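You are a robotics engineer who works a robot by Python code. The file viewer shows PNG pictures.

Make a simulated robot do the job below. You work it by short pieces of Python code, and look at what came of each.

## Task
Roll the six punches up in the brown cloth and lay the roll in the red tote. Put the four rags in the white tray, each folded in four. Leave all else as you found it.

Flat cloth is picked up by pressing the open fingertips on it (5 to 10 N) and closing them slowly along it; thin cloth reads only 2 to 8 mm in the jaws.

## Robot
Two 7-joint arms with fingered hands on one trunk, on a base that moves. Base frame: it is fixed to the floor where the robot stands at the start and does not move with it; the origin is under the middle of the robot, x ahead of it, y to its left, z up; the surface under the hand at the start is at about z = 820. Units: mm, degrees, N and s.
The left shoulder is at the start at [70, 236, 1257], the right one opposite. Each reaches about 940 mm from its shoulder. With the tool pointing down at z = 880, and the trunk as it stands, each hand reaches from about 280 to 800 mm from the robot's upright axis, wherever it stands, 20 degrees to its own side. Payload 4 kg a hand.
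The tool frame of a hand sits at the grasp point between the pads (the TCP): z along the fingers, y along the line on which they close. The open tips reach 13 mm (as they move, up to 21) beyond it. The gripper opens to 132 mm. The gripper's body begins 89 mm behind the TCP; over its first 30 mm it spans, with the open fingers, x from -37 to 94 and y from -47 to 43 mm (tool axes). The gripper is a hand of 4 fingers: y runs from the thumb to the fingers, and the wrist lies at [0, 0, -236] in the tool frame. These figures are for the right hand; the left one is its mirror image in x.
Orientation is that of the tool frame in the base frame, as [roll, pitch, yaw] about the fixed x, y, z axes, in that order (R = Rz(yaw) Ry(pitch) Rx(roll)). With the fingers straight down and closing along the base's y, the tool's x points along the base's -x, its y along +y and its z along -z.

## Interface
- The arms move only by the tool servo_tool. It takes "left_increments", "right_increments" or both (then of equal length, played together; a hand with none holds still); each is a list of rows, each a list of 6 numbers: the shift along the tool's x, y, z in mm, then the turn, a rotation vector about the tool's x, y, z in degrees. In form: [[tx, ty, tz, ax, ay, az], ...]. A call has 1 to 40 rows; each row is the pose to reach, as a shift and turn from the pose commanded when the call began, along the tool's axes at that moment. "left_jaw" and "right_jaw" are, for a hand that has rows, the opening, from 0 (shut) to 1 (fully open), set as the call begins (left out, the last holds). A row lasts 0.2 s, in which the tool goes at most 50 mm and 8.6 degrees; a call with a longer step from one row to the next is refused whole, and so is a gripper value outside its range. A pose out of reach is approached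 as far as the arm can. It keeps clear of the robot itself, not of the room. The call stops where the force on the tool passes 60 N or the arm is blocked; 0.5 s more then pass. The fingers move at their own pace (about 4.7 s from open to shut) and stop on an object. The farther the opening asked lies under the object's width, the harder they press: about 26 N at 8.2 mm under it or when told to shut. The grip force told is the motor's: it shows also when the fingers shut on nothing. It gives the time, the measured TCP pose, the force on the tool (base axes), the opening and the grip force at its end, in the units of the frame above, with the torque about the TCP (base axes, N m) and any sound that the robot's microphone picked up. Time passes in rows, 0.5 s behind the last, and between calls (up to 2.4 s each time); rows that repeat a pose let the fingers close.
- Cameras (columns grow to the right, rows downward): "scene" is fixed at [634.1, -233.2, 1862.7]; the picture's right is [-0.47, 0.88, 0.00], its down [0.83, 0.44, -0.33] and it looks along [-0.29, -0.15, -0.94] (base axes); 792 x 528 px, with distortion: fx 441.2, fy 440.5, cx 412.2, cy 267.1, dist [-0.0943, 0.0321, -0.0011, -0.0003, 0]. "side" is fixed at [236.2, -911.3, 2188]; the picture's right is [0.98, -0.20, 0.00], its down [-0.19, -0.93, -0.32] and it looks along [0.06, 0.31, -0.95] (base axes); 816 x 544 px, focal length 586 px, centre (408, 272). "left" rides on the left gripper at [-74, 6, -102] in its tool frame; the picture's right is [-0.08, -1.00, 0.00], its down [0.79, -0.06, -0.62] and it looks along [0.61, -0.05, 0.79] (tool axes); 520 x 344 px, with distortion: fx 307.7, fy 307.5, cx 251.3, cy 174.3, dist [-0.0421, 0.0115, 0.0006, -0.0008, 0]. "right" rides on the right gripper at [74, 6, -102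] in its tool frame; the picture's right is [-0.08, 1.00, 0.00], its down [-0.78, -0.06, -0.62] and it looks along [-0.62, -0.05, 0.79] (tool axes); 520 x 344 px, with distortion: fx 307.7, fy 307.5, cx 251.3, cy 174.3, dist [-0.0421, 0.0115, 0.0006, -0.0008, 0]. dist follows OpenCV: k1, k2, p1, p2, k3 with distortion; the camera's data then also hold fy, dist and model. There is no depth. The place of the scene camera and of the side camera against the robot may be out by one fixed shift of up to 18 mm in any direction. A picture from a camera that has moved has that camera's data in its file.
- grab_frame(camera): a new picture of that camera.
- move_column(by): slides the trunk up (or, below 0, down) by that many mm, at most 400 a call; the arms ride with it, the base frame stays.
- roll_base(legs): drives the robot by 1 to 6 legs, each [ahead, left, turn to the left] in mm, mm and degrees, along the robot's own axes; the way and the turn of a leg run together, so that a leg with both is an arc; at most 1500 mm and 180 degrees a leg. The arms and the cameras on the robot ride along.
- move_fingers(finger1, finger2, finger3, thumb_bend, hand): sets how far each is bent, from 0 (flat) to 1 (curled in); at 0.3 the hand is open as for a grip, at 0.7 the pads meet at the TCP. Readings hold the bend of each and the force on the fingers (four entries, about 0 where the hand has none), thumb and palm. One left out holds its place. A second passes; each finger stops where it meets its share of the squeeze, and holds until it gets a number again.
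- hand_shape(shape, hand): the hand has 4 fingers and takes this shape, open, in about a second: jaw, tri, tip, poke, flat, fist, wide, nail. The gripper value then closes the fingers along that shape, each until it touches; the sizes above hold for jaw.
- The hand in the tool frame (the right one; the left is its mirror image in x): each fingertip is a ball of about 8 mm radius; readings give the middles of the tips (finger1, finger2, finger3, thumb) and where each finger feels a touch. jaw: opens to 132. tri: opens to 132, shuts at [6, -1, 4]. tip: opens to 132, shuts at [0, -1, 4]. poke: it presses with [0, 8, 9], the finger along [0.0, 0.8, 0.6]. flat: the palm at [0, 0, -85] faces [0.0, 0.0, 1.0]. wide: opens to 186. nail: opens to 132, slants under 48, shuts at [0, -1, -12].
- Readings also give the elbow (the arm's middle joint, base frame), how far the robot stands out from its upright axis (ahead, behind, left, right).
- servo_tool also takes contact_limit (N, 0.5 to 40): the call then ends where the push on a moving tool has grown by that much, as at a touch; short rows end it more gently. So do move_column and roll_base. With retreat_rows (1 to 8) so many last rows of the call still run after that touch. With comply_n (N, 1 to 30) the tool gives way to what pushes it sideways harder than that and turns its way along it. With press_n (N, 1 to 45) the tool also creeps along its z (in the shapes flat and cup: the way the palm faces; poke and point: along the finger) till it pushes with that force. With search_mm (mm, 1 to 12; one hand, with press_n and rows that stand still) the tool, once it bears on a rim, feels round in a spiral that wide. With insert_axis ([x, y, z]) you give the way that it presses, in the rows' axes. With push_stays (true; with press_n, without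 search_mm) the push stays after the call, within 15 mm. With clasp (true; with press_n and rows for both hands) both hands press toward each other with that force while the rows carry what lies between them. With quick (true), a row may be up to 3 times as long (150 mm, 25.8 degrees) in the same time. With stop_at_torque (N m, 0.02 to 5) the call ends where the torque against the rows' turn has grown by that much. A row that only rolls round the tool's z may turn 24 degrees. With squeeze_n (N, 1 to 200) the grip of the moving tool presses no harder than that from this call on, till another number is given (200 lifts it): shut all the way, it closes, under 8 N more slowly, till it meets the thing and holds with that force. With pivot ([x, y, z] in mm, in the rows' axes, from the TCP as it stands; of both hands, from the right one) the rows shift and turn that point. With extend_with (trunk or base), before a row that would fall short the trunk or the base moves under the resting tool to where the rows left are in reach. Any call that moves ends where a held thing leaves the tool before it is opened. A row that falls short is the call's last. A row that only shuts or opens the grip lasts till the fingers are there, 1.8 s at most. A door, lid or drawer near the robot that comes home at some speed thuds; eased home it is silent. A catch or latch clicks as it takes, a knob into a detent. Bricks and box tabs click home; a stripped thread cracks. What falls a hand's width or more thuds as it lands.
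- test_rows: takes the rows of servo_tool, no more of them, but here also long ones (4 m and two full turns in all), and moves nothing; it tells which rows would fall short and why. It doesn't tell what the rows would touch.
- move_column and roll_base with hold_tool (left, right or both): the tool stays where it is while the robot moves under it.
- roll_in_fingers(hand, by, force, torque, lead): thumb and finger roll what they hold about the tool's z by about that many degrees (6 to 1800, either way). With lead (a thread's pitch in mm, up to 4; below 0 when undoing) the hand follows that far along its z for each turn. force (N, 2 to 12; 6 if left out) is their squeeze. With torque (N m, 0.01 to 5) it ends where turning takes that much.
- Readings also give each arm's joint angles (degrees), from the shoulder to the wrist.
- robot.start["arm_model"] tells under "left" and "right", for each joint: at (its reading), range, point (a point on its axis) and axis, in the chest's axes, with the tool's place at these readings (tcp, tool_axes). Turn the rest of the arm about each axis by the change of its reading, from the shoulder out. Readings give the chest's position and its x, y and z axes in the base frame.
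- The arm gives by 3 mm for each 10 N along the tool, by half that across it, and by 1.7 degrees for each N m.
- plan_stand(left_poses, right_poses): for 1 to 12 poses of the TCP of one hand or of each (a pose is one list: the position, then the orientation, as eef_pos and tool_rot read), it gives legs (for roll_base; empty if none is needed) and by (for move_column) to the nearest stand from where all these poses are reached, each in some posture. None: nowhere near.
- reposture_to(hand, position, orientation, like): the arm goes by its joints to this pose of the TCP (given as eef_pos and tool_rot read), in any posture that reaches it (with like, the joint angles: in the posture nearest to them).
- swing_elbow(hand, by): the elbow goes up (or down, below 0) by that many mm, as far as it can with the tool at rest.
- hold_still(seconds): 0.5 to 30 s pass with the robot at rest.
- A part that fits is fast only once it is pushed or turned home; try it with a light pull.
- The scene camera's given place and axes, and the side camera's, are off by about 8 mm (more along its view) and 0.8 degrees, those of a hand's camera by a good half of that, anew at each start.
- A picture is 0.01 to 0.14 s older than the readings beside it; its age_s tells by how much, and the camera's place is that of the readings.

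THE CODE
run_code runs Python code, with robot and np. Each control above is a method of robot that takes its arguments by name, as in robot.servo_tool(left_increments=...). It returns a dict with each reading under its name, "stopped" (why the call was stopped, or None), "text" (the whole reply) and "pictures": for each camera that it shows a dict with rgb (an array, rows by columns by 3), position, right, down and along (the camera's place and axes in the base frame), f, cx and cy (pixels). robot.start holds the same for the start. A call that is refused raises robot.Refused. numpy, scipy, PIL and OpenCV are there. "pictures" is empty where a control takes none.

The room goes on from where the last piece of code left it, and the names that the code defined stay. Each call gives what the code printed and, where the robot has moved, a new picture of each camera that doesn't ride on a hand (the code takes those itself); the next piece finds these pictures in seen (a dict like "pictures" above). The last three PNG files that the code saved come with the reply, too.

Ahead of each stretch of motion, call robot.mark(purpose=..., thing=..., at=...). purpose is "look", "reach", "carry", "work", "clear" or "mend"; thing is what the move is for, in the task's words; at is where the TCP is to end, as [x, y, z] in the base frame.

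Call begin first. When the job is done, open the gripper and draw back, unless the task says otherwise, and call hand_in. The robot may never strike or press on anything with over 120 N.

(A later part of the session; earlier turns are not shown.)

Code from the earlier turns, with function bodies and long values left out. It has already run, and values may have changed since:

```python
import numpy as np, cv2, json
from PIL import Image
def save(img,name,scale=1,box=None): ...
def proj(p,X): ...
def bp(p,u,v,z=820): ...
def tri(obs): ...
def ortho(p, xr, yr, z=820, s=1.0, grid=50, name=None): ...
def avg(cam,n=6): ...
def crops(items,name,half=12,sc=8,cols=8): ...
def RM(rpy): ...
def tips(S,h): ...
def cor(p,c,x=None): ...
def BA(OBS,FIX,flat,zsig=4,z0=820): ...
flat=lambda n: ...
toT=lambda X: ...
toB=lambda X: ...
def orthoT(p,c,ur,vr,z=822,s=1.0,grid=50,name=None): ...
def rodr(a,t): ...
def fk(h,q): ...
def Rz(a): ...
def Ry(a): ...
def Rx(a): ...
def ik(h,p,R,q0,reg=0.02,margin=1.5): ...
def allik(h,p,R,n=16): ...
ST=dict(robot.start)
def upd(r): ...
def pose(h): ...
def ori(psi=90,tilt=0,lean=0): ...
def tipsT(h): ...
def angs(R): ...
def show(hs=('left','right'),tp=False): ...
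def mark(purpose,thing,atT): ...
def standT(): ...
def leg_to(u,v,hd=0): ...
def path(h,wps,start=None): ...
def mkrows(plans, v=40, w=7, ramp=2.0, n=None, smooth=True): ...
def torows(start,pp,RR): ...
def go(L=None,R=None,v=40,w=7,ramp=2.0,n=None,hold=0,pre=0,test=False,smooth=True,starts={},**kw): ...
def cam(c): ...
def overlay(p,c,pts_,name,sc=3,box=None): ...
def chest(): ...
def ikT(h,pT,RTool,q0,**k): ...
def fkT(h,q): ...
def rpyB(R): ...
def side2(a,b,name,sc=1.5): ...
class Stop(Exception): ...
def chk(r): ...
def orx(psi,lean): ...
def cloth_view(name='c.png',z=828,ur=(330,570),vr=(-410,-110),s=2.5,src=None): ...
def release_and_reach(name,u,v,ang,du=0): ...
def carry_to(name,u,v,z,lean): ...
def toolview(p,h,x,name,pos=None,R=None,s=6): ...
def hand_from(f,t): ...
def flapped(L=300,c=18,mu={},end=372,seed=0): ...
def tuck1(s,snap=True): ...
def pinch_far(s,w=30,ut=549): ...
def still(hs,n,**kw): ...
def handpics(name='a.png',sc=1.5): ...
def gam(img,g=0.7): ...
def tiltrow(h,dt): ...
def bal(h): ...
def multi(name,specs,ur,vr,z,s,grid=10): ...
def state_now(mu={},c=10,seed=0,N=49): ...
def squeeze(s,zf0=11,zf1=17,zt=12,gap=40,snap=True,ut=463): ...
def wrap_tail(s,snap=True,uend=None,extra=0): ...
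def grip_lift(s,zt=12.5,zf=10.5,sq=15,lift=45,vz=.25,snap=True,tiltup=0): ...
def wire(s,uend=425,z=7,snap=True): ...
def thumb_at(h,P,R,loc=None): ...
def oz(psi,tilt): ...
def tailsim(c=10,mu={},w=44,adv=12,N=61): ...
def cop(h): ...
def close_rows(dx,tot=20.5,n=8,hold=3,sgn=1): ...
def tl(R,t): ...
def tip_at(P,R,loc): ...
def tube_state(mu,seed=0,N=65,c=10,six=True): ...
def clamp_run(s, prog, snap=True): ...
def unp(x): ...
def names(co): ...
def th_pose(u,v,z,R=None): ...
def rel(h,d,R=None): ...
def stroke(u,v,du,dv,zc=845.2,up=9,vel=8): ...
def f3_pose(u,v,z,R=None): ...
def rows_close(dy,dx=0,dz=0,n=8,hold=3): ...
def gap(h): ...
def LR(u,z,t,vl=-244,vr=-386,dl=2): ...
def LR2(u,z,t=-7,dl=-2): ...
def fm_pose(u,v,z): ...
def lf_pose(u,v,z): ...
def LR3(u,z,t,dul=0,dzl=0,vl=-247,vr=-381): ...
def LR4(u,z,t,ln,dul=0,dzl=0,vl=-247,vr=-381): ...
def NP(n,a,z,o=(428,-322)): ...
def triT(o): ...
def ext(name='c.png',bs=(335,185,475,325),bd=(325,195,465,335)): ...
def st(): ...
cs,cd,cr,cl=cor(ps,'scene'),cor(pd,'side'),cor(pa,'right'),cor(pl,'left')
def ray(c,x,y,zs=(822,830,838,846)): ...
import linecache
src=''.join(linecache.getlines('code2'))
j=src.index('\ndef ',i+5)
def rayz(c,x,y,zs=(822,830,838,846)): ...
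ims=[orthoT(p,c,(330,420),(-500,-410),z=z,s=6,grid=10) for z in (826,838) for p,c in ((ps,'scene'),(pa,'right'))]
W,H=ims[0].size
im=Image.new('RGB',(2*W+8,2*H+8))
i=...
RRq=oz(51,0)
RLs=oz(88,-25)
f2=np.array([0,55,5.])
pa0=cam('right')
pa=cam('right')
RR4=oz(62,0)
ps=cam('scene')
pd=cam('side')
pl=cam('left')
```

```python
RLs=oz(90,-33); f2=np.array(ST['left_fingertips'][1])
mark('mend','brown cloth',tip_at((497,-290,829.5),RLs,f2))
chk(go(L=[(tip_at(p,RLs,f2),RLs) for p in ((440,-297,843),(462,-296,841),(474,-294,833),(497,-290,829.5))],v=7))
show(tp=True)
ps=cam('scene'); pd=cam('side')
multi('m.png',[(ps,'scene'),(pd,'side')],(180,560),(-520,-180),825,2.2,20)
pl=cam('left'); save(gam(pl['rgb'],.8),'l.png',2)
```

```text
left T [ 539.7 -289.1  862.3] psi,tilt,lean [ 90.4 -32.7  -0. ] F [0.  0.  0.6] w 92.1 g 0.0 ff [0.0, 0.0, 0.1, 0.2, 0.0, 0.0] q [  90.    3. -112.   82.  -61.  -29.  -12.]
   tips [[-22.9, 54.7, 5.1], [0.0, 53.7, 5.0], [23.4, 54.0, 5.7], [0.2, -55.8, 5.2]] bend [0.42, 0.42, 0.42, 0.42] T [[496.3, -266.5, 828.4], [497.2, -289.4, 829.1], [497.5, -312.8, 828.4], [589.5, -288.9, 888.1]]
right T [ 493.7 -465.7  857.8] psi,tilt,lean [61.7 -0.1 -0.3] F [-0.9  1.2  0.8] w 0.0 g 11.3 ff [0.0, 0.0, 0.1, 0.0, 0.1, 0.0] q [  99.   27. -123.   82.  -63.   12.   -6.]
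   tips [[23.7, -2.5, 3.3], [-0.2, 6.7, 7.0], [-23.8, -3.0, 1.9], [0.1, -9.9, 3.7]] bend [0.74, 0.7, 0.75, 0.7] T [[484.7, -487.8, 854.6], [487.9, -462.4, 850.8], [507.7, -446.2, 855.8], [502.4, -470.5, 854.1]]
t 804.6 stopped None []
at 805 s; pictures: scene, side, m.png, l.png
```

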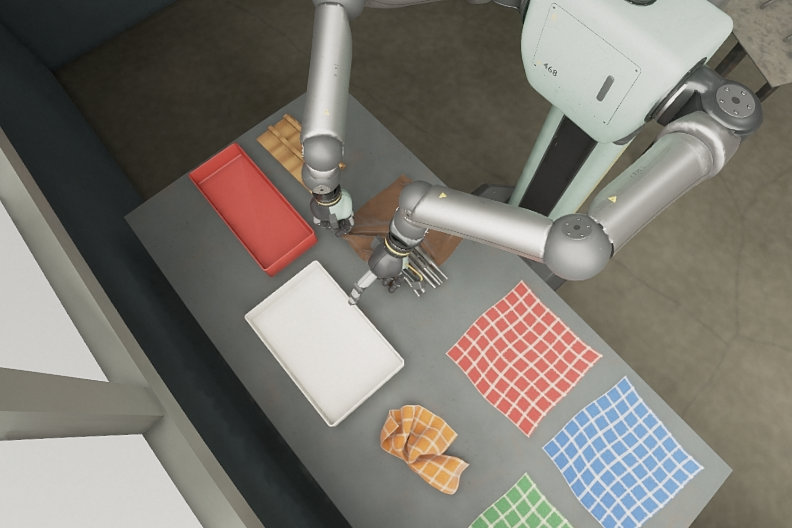

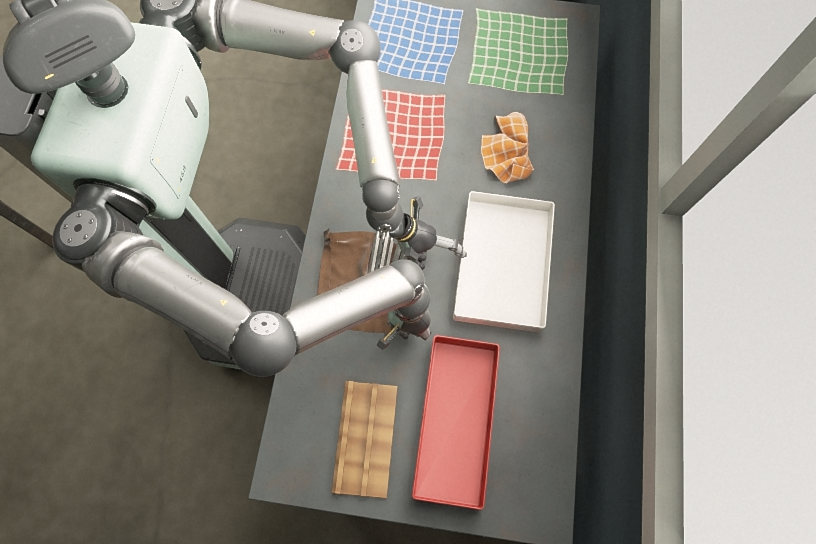

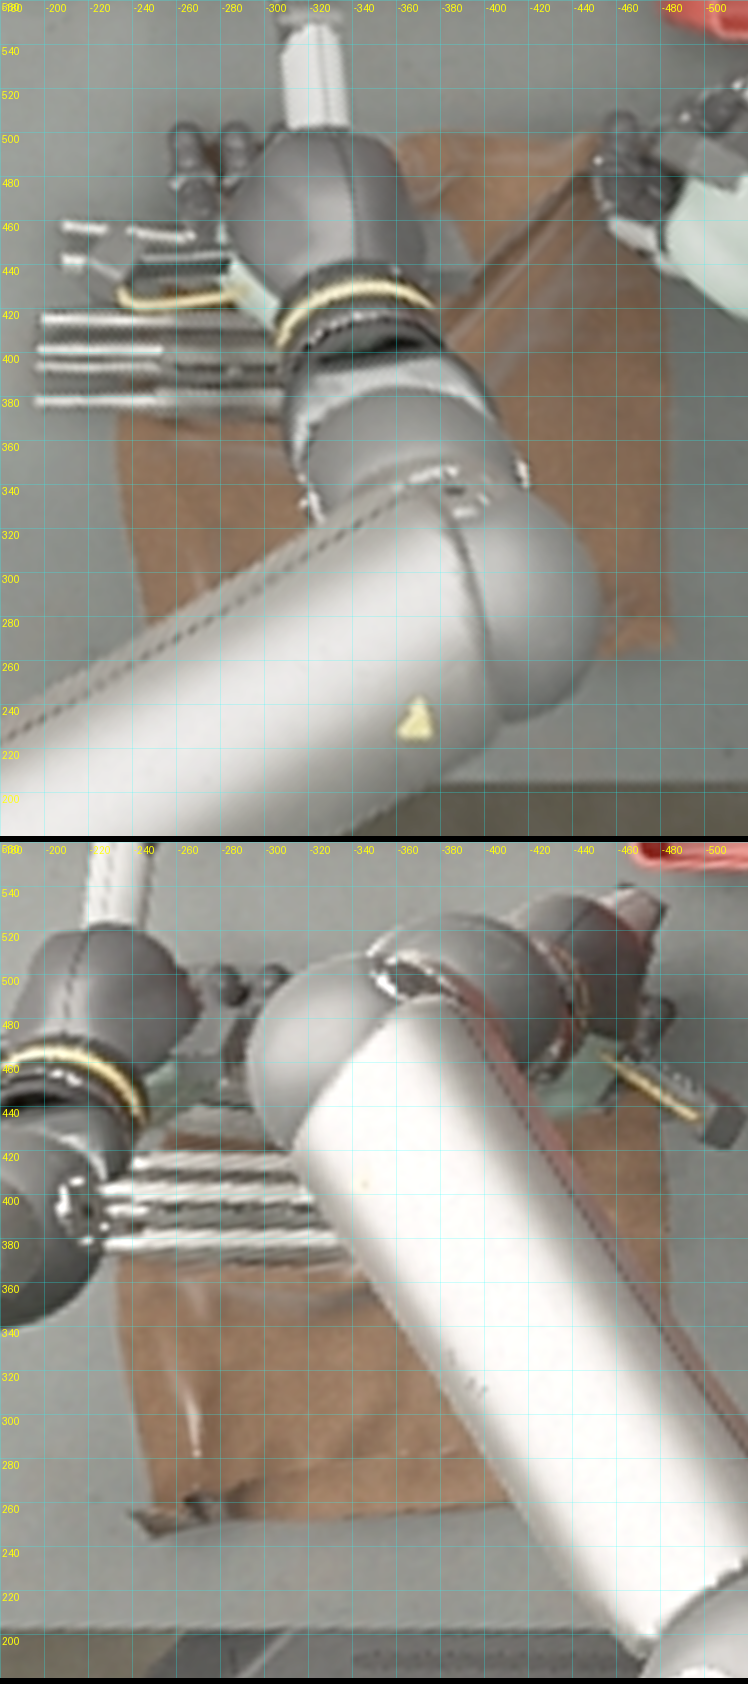

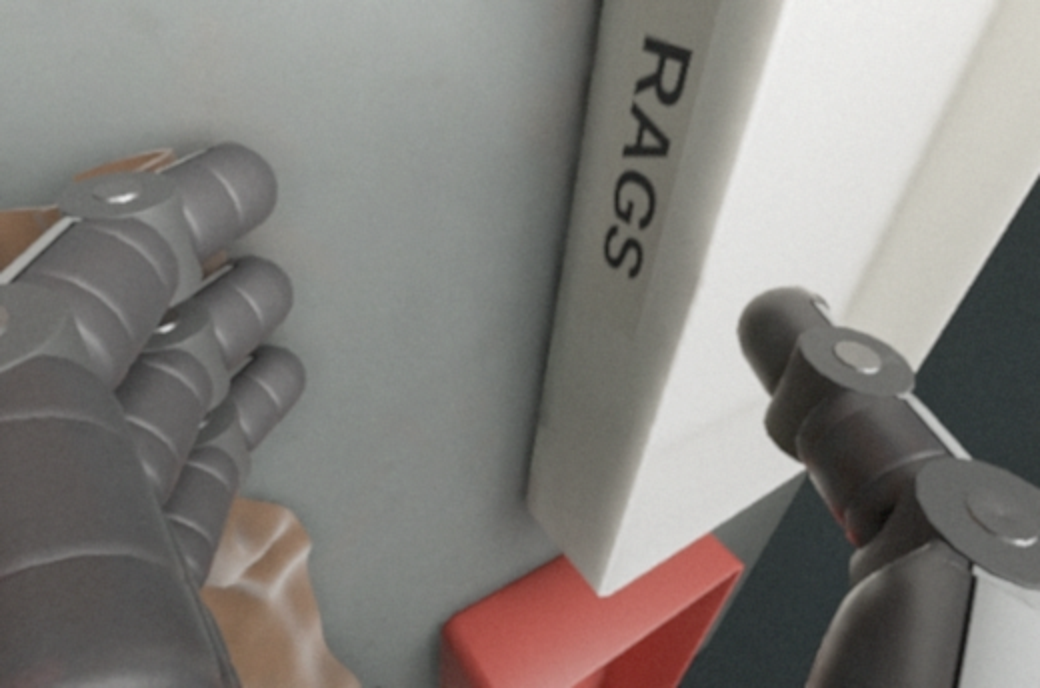

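```python
def frame2(A,B,la,lb,Rref):
    """orientation nearest Rref that puts tool points la, lb on the line A-B; returns TCP pos and R"""
    from scipy.spatial.transform import Rotation as Ro
    a=Rref@(np.array(lb,float)-np.array(la,float)); b=np.array(B,float)-np.array(A,float)
    a/=np.linalg.norm(a); b/=np.linalg.norm(b); ax=np.cross(a,b); s=np.linalg.norm(ax)
    Rm=Ro.from_rotvec(ax/max(s,1e-9)*np.arctan2(s,a@b)).as_matrix()@Rref
    return np.array(A,float)-Rm@np.array(la,float),Rm
la=(-23,58.5,5); lb=(0,-60.5,4)
PLs,RLs2=frame2((358,-243,827.5),(476,-272,828.5),la,lb,Rx(-28)@oz(85,0))
print(PLs.round(1),angs(RLs2).round(1))
mark('mend','brown cloth',(490,-468,843))
chk(go(R=[((490,-468,843),RR4)],L=[rel('left',(-8,3,22))],n=4))
chk(still(['right'],4,right_jaw=0.25))
RG=Rx(3)@oz(93,0)
mark('mend','six punches',(408,-346,880))
chk(go(R=[((488,-468,890),RR4),((440,-420,900),oz(80,0)),((408,-348,878),RG)],
       L=[((490,-250,915),Rx(-12)@oz(88,-15)),(PLs+np.array([10,15,50]),RLs2),(PLs+np.array([0,0,25]),RLs2)],v=18,right_jaw=0.78,left_jaw=0.775))
show(tp=True)
pa,pl=handpics('a.png',1.5)
multi('h.png',[(pa,'right'),(pl,'left')],(330,520),(-440,-200),824,4.0,20)
```

```text
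[ 416.  -265.7  837.2] [ 88.4   6.3 -26.4]
left T [ 416.5 -266.3  862.9] psi,tilt,lean [ 88.1   6.  -26.4] F [-0.   0.1  0.6] w 102.3 g 0.1 ff [0.0, 0.0, 0.0, 0.1, 0.1, 0.1] q [  84.   26. -101.   90.  -55.   11.  -28.]
   tips [[-22.4, 59.4, 4.5], [0.7, 59.4, 5.7], [22.8, 59.2, 6.7], [0.1, -60.0, 4.2]] bend [0.39, 0.39, 0.39, 0.39] T [[357.7, -243.7, 853.6], [356.9, -264.9, 862.9], [356.2, -285.1, 871.8], [475.7, -272.8, 854.4]]
right T [ 407.7 -348.8  879.6] psi,tilt,lean [92.9 -0.1  3.2] F [-0.2  0.6  0.9] w 102.7 g 0.0 ff [0.0, 0.0, 0.0, 0.1, 0.0, 0.0] q [ 102.   22. -119.  101.  -61.    7.  -15.]
   tips [[22.8, 60.6, 6.5], [-0.2, 59.0, 4.7], [-23.0, 58.9, 5.4], [-0.5, -60.7, 3.6]] bend [0.39, 0.39, 0.39, 0.39] T [[348.3, -374.3, 871.5], [348.7, -351.3, 874.6], [347.7, -328.6, 875.2], [468.3, -345.1, 876.4]]
t 811.2 stopped None []
at 811 s; pictures: scene, side, a.png, h.png
```

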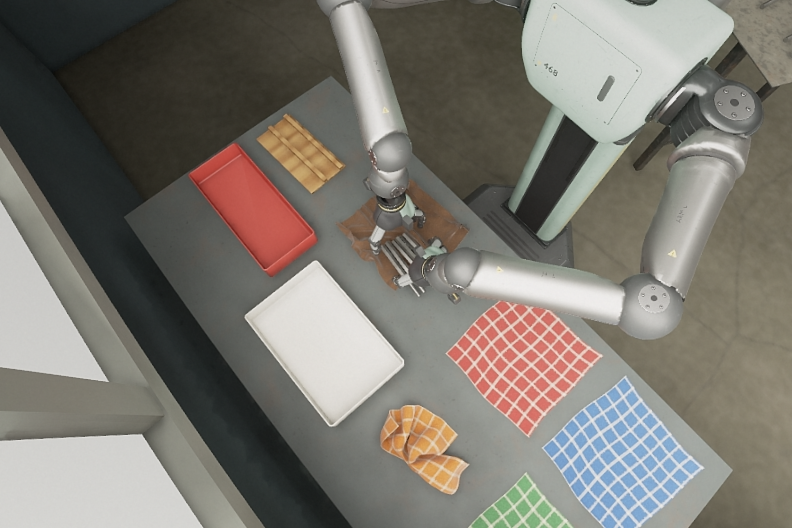

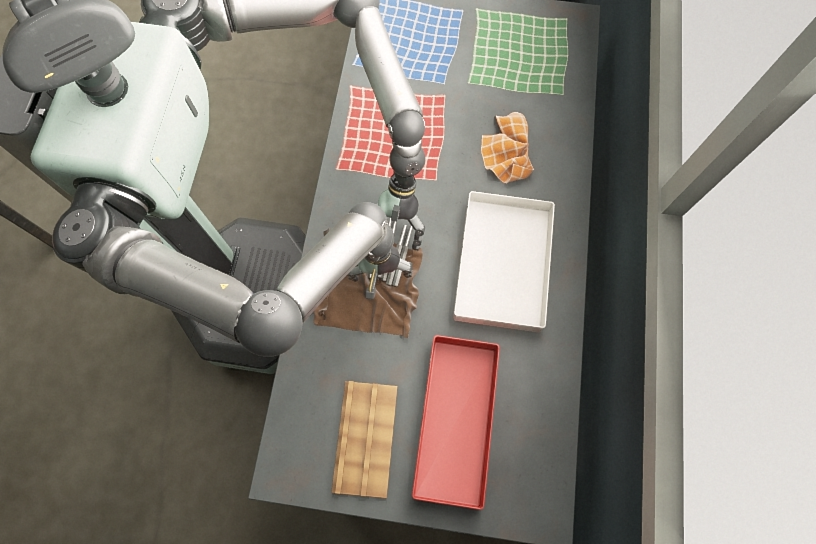

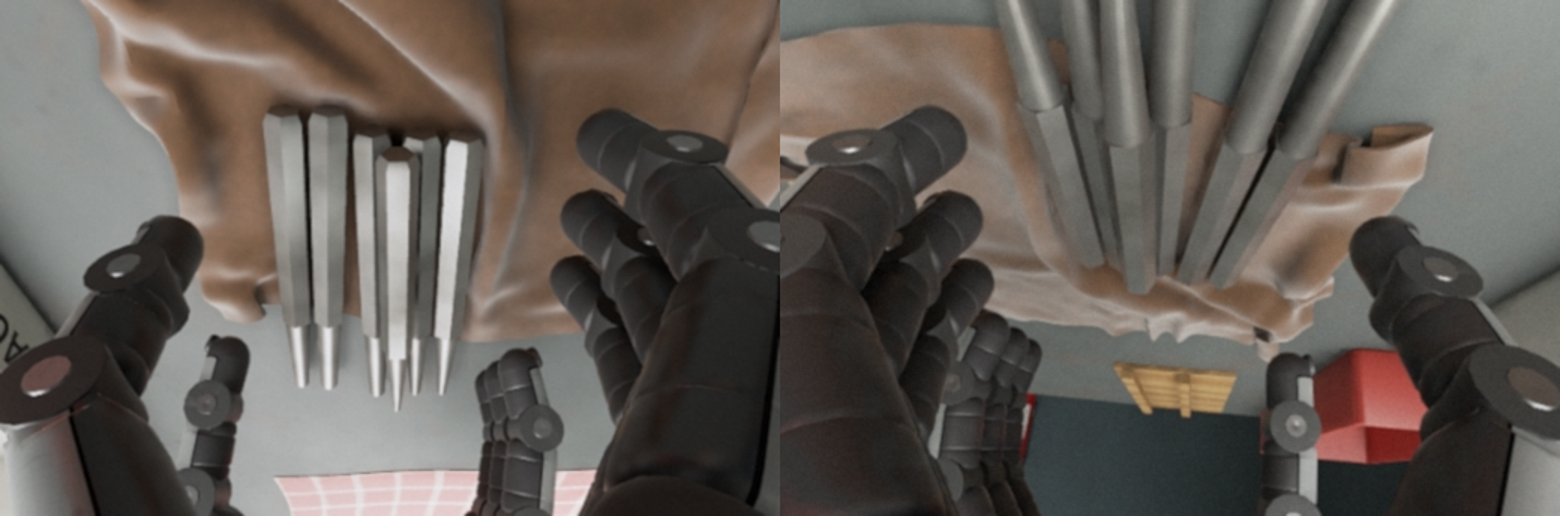

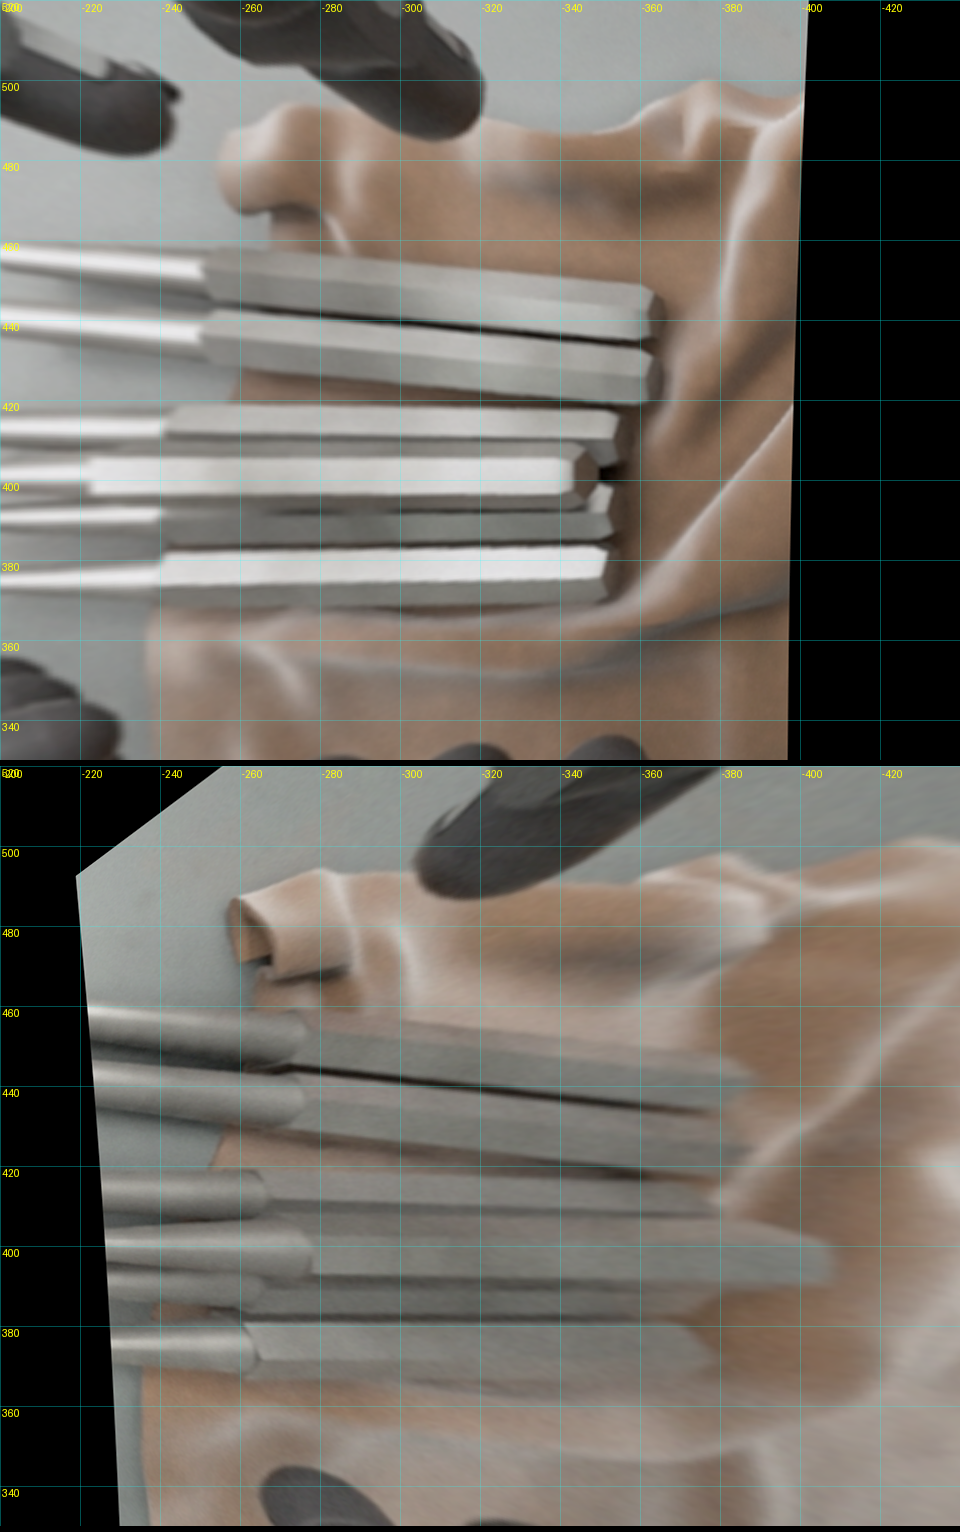

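```python
lt=np.array(ST['left_fingertips'][3]); rf=np.array(ST['right_fingertips'][1])
RLt=Rx(-22)@oz(88,12); RRf=oz(92,-12)
mark('mend','brown cloth',tip_at((497,-236,829),RLt,lt))
chk(go(L=[(tip_at((478,-276,846),RLt,lt),RLt),(tip_at((478,-277,830),RLt,lt),RLt)],R=[(tip_at((335,-360,850),RRf,rf),RRf),(tip_at((333,-362,830),RRf,rf),RRf)],v=10))
chk(still(['left','right'],2,press_n=6))
pl_,_=pose('left'); pr_,_=pose('right')
chk(go(L=[(pl_+np.array([19,40,0]),RLt)],R=[(pr_+np.array([-24,3,0]),RRf)],v=5,press_n=6))
show(tp=True)
pa,pl=handpics('a.png',1.5)
ps=avg('scene',3); pd=avg('side',3)
multi('m.png',[(ps,'scene'),(pd,'side')],(200,560),(-520,-180),825,2.2,20)
```

```text
left T [ 436.9 -237.2  841.4] psi,tilt,lean [ 86.8  11.4 -22. ] F [-2.8 -4.4 11.8] w 102.3 g 0.0 ff [0.0, 0.0, 0.0, 0.0, 8.4, 0.1] q [  85.   21. -107.   77.  -58.   21.  -36.]
   tips [[-22.4, 59.4, 4.5], [0.7, 59.4, 5.7], [22.8, 59.2, 6.7], [-0.5, -59.8, 3.1]] bend [0.39, 0.39, 0.39, 0.39] T [[379.1, -210.8, 838.3], [377.6, -232.5, 846.1], [376.4, -253.3, 853.7], [494.8, -245.4, 828.7]]
right T [ 366.4 -357.3  846.4] psi,tilt,lean [ 92.1 -11.7   0.5] F [1.4 0.3 8.7] w 103.4 g 0.0 ff [0.0, 0.1, 0.0, 0.1, 0.0, 0.0] q [ 100.   22. -123.  115.  -59.  -16.   -3.]
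   tips [[22.7, 59.1, 4.6], [0.7, 59.9, 6.2], [-23.4, 60.1, 4.9], [-0.5, -60.7, 3.6]] bend [0.39, 0.39, 0.39, 0.39] T [[310.3, -382.1, 829.9], [309.1, -360.1, 828.2], [307.7, -336.0, 829.5], [426.5, -354.6, 855.2]]
t 816.7 stopped None []
at 817 s; pictures: scene, side, a.png, m.png
```

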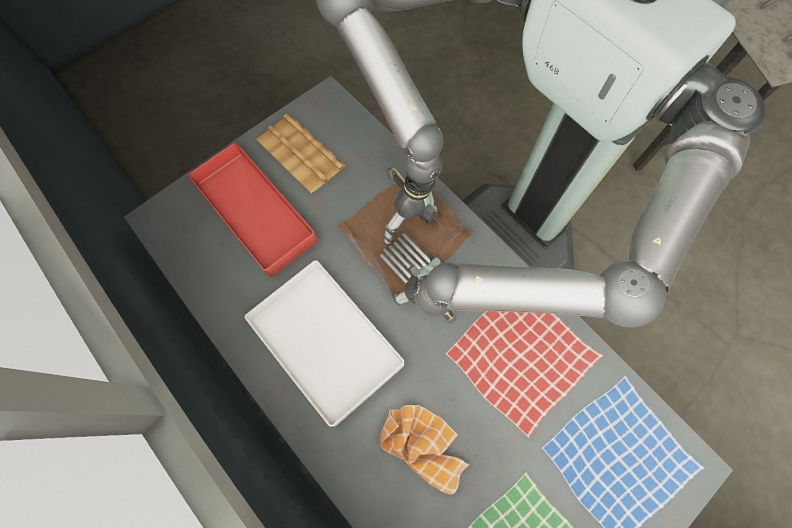

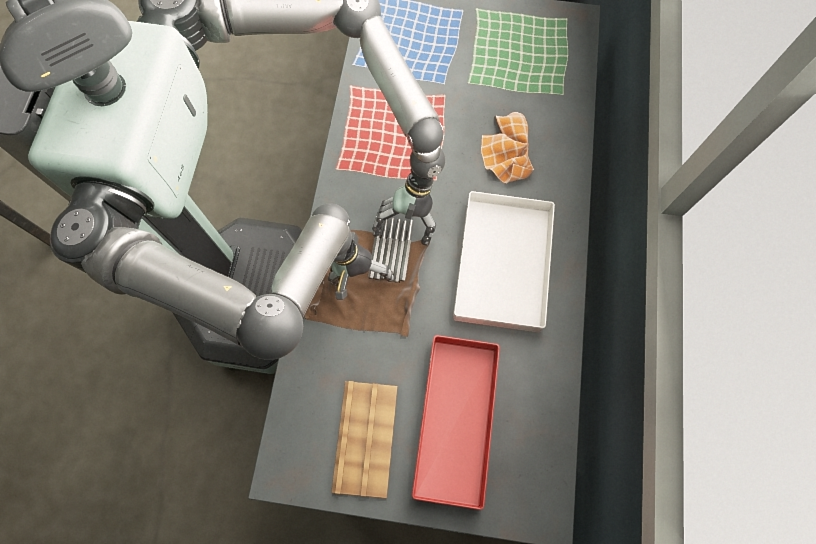

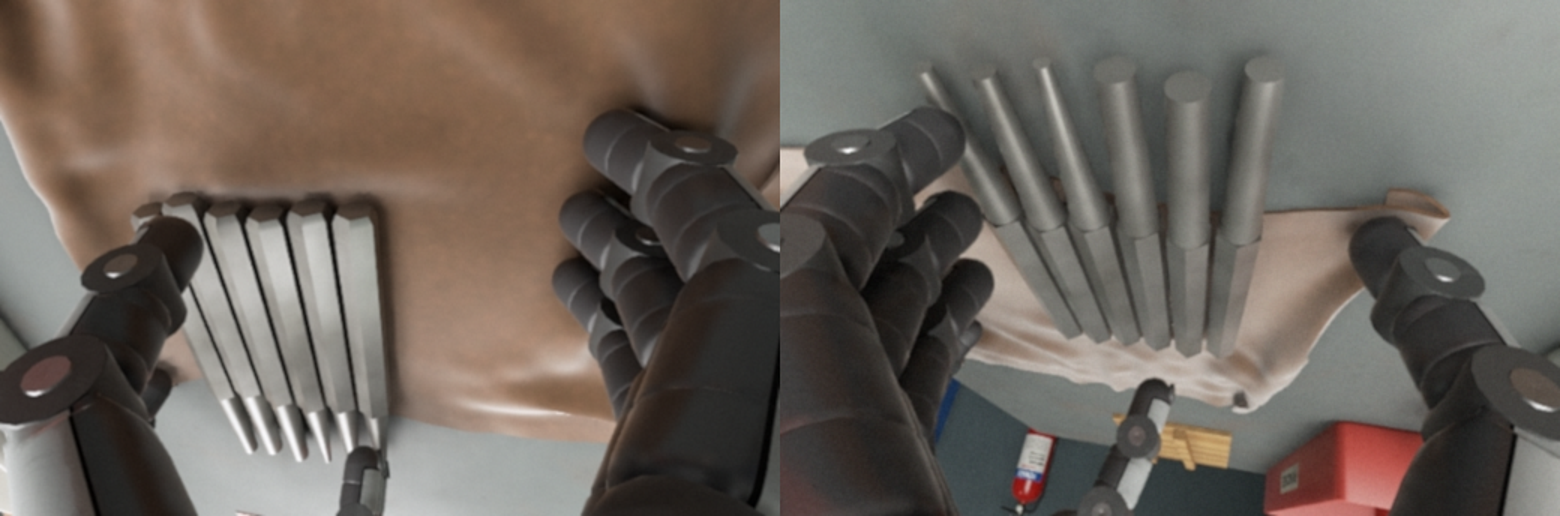

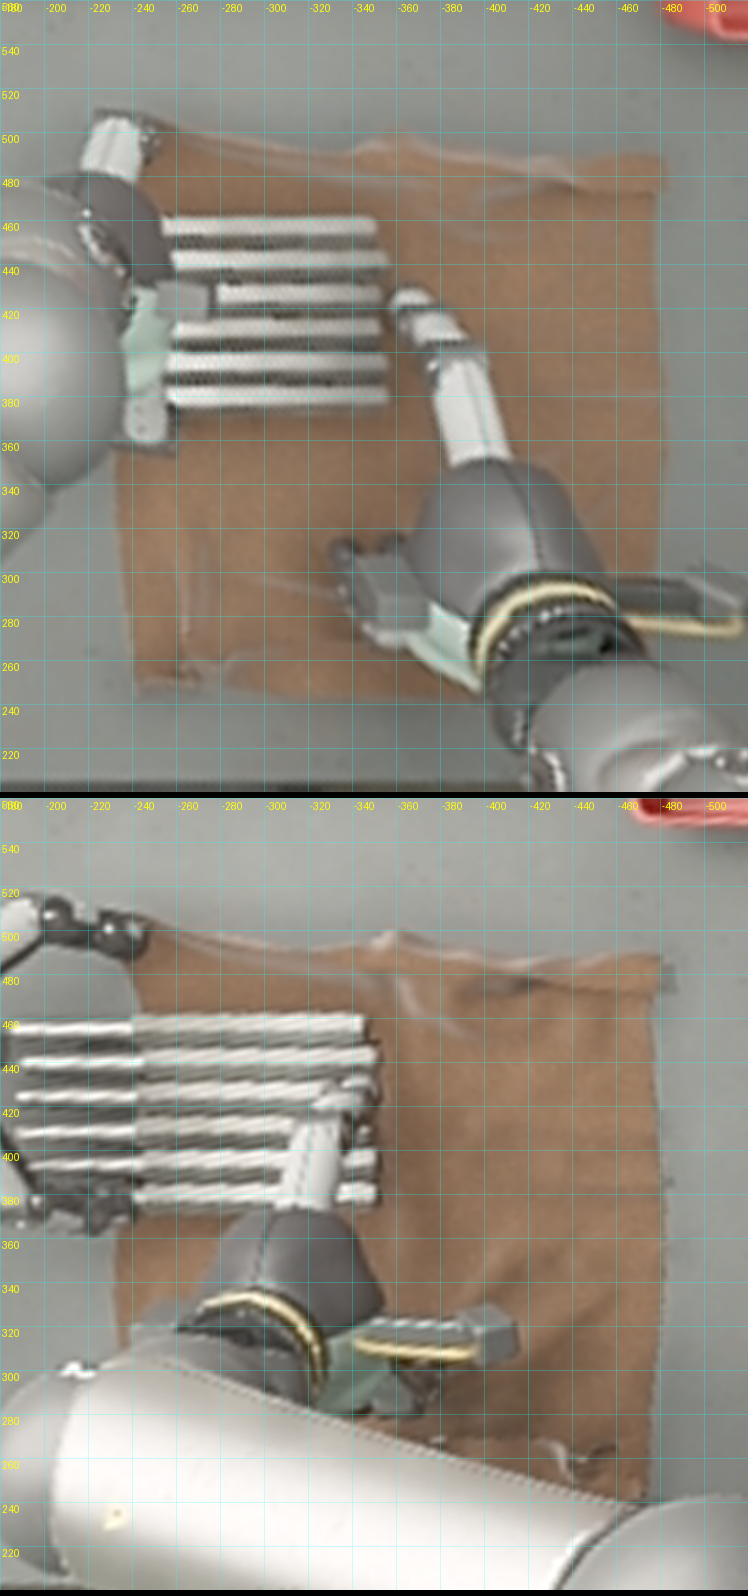

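```python
la=(-23,61.5,5); lb=(0,-62.5,4)
PLs,RLs2=frame2((358,-243,827),(484,-246,827.5),la,lb,Rx(-30)@oz(95,0))
print(PLs.round(1),angs(RLs2).round(1))
RG=Rx(1)@oz(92,1)
mark('mend','six punches',(417,-337,836.5))
chk(go(L=[rel('left',(0,0,12)),(PLs+np.array([0,0,14]),RLs2),(PLs+np.array([0,0,0]),RLs2)],
       R=[rel('right',(3,0,22)),((415,-340,866),RG),((417,-337,836.5),RG)],v=10,left_jaw=0.81,right_jaw=0.765))
chk(still(['left'],2,press_n=7))
show(tp=True)
r=upd(robot.servo_tool(right_increments=[[0.]*6]*8,right_jaw=0,squeeze_n=14))
show(['right'],tp=True); print(gap('right'))
pa,pl=handpics('a.png',1.5)
```

```text
[ 422.5 -252.2  836.8] [ 99.2   0.9 -30. ]
left T [ 423.2 -247.5  838.1] psi,tilt,lean [100.1   0.6 -29.5] F [-2.  -0.2 10.2] w 107.4 g 0.0 ff [0.0, 0.0, 0.0, 0.1, 8.6, 0.0] q [  78.   32. -100.   93.  -49.    4.  -20.]
   tips [[-23.1, 61.8, 5.2], [0.0, 60.6, 5.3], [22.4, 60.9, 6.4], [0.3, -63.6, 3.7]] bend [0.38, 0.38, 0.38, 0.38] T [[358.2, -239.3, 828.3], [363.4, -259.0, 839.2], [367.0, -278.8, 849.1], [485.8, -240.2, 829.0]]
right T [ 416.4 -336.8  834.4] psi,tilt,lean [91.9  0.2  0.8] F [0.1 0.9 1.5] w 101.3 g 0.0 ff [0.0, 0.0, 0.0, 0.1, 0.6, 0.0] q [  96.   16. -121.   93.  -60.    5.  -16.]
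   tips [[23.5, 58.1, 5.0], [0.2, 57.2, 6.2], [-22.9, 58.2, 6.1], [0.4, -60.8, 3.2]] bend [0.39, 0.4, 0.39, 0.4] T [[359.1, -362.1, 829.3], [359.2, -338.8, 828.4], [357.4, -315.7, 828.8], [477.2, -335.1, 831.0]]
t 821.2 stopped None []
right T [ 416.6 -336.8  835.5] psi,tilt,lean [91.9  0.2  0.8] F [-0.3  0.6  4.2] w 42.8 g 13.6 ff [0.0, 0.1, 1.4, 0.1, 9.5, 0.0] q [  96.   16. -121.   93.  -60.    5.  -16.]
   tips [[23.5, -6.5, 3.6], [-0.8, 34.8, 4.6], [-23.2, 32.7, 5.3], [0.2, -36.5, 3.0]] bend [0.76, 0.54, 0.55, 0.53] T [[423.9, -360.0, 831.5], [381.8, -337.1, 831.0], [383.1, -314.6, 830.6], [453.1, -335.7, 832.4]]
t 827.9 stopped None []
71.3
at 828 s; pictures: scene, side, a.png
```

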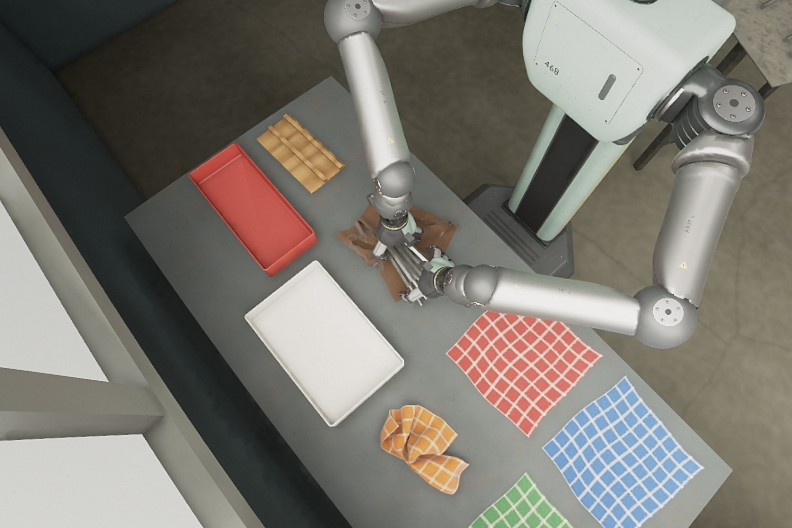

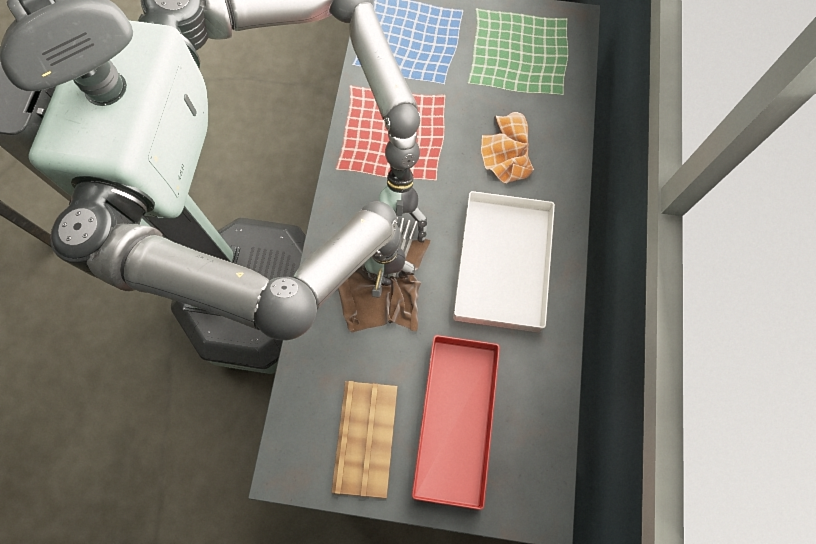

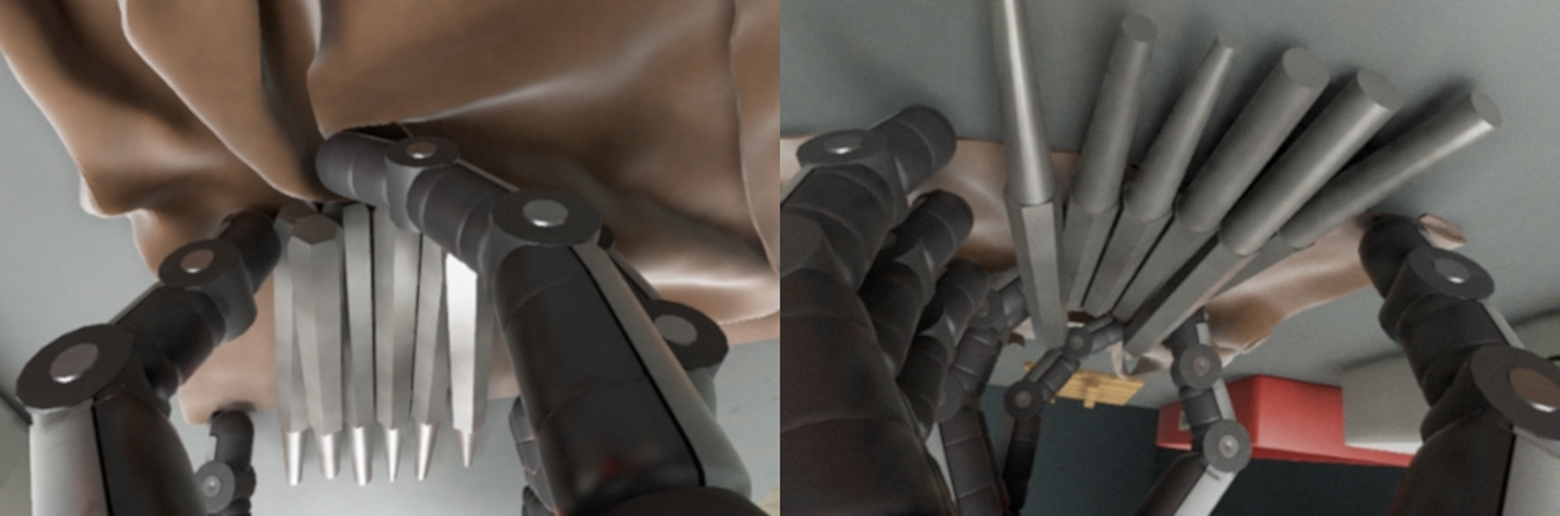

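```python
mark('mend','brown cloth',(417,-337,835))
r=upd(robot.servo_tool(right_increments=[[0.]*6]*14,right_jaw=0.8,press_n=4))
show(['right'],tp=True)
pa,pl=handpics('a.png',1.5)
ps=avg('scene',3); pd=avg('side',3)
multi('m.png',[(ps,'scene'),(pd,'side')],(200,560),(-520,-180),825,2.2,20)
```

```text
right T [ 416.5 -336.5  833.5] psi,tilt,lean [91.9  0.4  0.7] F [0.3 0.  5.3] w 105.1 g 0.1 ff [0.0, 0.1, 0.0, 0.0, 0.1, 0.1] q [  96.   16. -121.   92.  -60.    5.  -16.]
   tips [[22.9, 60.0, 5.5], [-0.1, 61.3, 4.6], [-23.4, 61.1, 4.8], [-0.5, -62.7, 3.9]] bend [0.38, 0.38, 0.38, 0.38] T [[357.3, -361.3, 828.1], [355.2, -338.4, 829.3], [354.6, -315.1, 829.4], [479.1, -333.9, 829.2]]
t 832.1 stopped None []
at 832 s; pictures: scene, side, a.png, m.png
```

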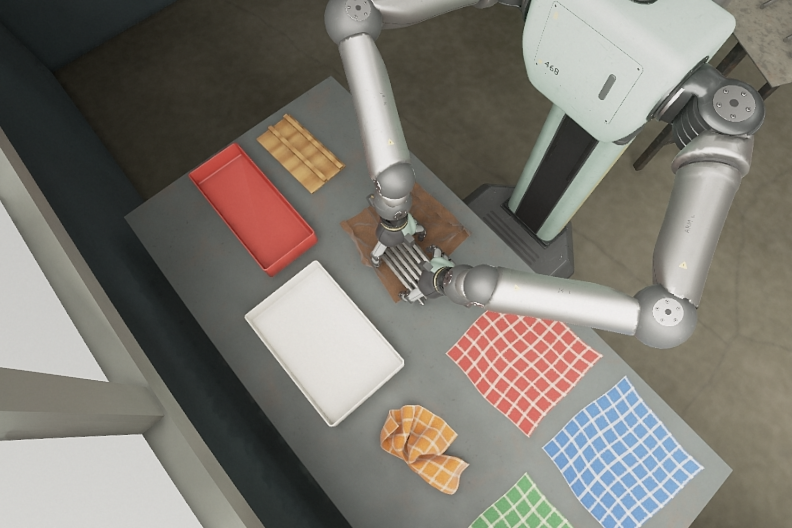

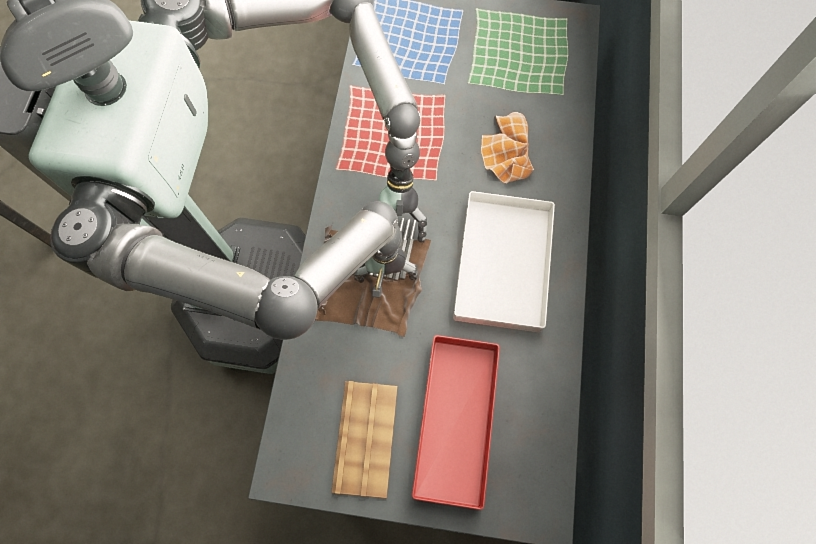

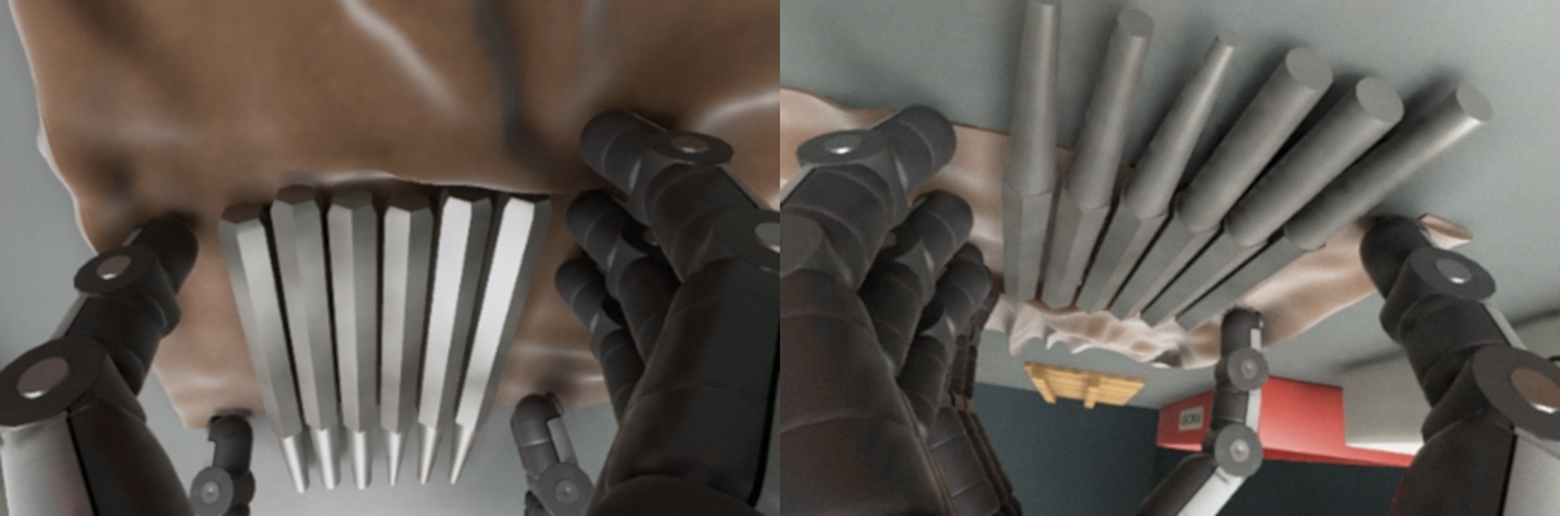

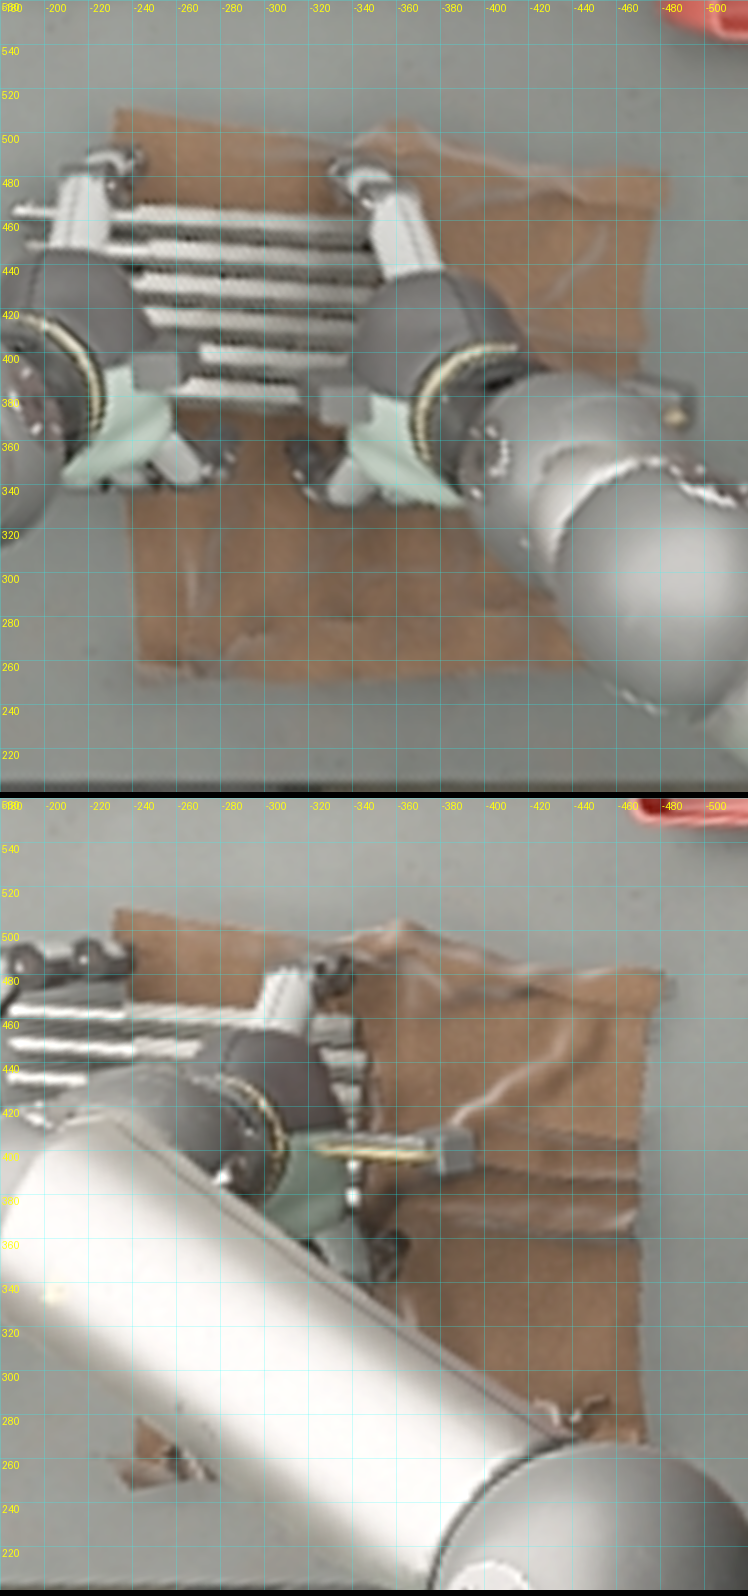

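```python
RG=oz(91,0.5)
mark('mend','brown cloth',(405,-432,834))
chk(go(R=[rel('right',(0,0,20)),((408,-410,855),RG),((405,-418,835),RG)],v=14,right_jaw=0.6))
chk(still(['right'],2,press_n=7))
chk(go(R=[rel('right',(-3,-15,0),RG)],n=7,right_jaw=0.84,press_n=7))
show(['right'],tp=True)
mark('mend','six punches',(416,-324,838))
chk(go(R=[rel('right',(0,0,25),RG),((414,-345,866),RG),((416,-324,850),RG),((416,-324,838),RG)],v=14,right_jaw=0.78,hold=1))
show(tp=True)
pa,pl=handpics('a.png',1.5)
ps=avg('scene',3); pd=avg('side',3)
multi('m.png',[(ps,'scene'),(pd,'side')],(200,560),(-520,-180),825,2.2,20)
```

```text
right T [ 402.2 -431.8  834.1] psi,tilt,lean [91.1  0.3  0.3] F [-0.4  2.2  5.3] w 101.3 g 1.3 ff [0.0, 0.0, 0.1, 0.1, 0.0, 0.1] q [  98.   30. -123.  101.  -60.    2.  -22.]
   tips [[23.6, 61.6, 6.2], [-0.2, 59.1, 5.8], [-22.9, 56.6, 6.0], [-0.3, -57.6, 3.6]] bend [0.38, 0.39, 0.41, 0.4] T [[341.1, -456.5, 828.1], [343.1, -432.7, 828.6], [345.2, -409.9, 828.5], [459.8, -430.3, 830.2]]
t 837.7 stopped None []
left T [ 423.  -247.7  837.7] psi,tilt,lean [100.1   0.8 -29.4] F [-1.1 -0.5  9.1] w 107.1 g 0.1 ff [0.0, 0.0, 0.0, 0.0, 7.7, 0.0] q [  78.   32. -100.   93.  -49.    5.  -20.]
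   tips [[-23.1, 61.8, 5.2], [0.0, 60.6, 5.3], [22.4, 60.9, 6.4], [1.0, -63.3, 2.5]] bend [0.37, 0.38, 0.38, 0.38] T [[358.0, -239.4, 828.1], [363.3, -259.1, 839.0], [366.9, -278.9, 848.9], [485.5, -240.5, 829.8]]
right T [ 415.9 -325.3  836.1] psi,tilt,lean [91.   0.7 -0.2] F [-0.4  0.7  1.2] w 102.7 g 0.1 ff [0.0, 0.0, 0.1, 0.1, 0.0, 0.0] q [  95.   14. -118.   91.  -64.    5.  -15.]
   tips [[22.7, 60.3, 5.8], [-0.2, 59.1, 5.8], [-22.3, 59.0, 4.5], [-0.6, -59.3, 4.5]] bend [0.39, 0.39, 0.39, 0.39] T [[355.9, -349.0, 831.1], [356.7, -326.1, 831.0], [356.4, -304.0, 832.2], [475.1, -323.6, 830.9]]
t 840.9 stopped None []
at 841 s; pictures: scene, side, a.png, m.png
```

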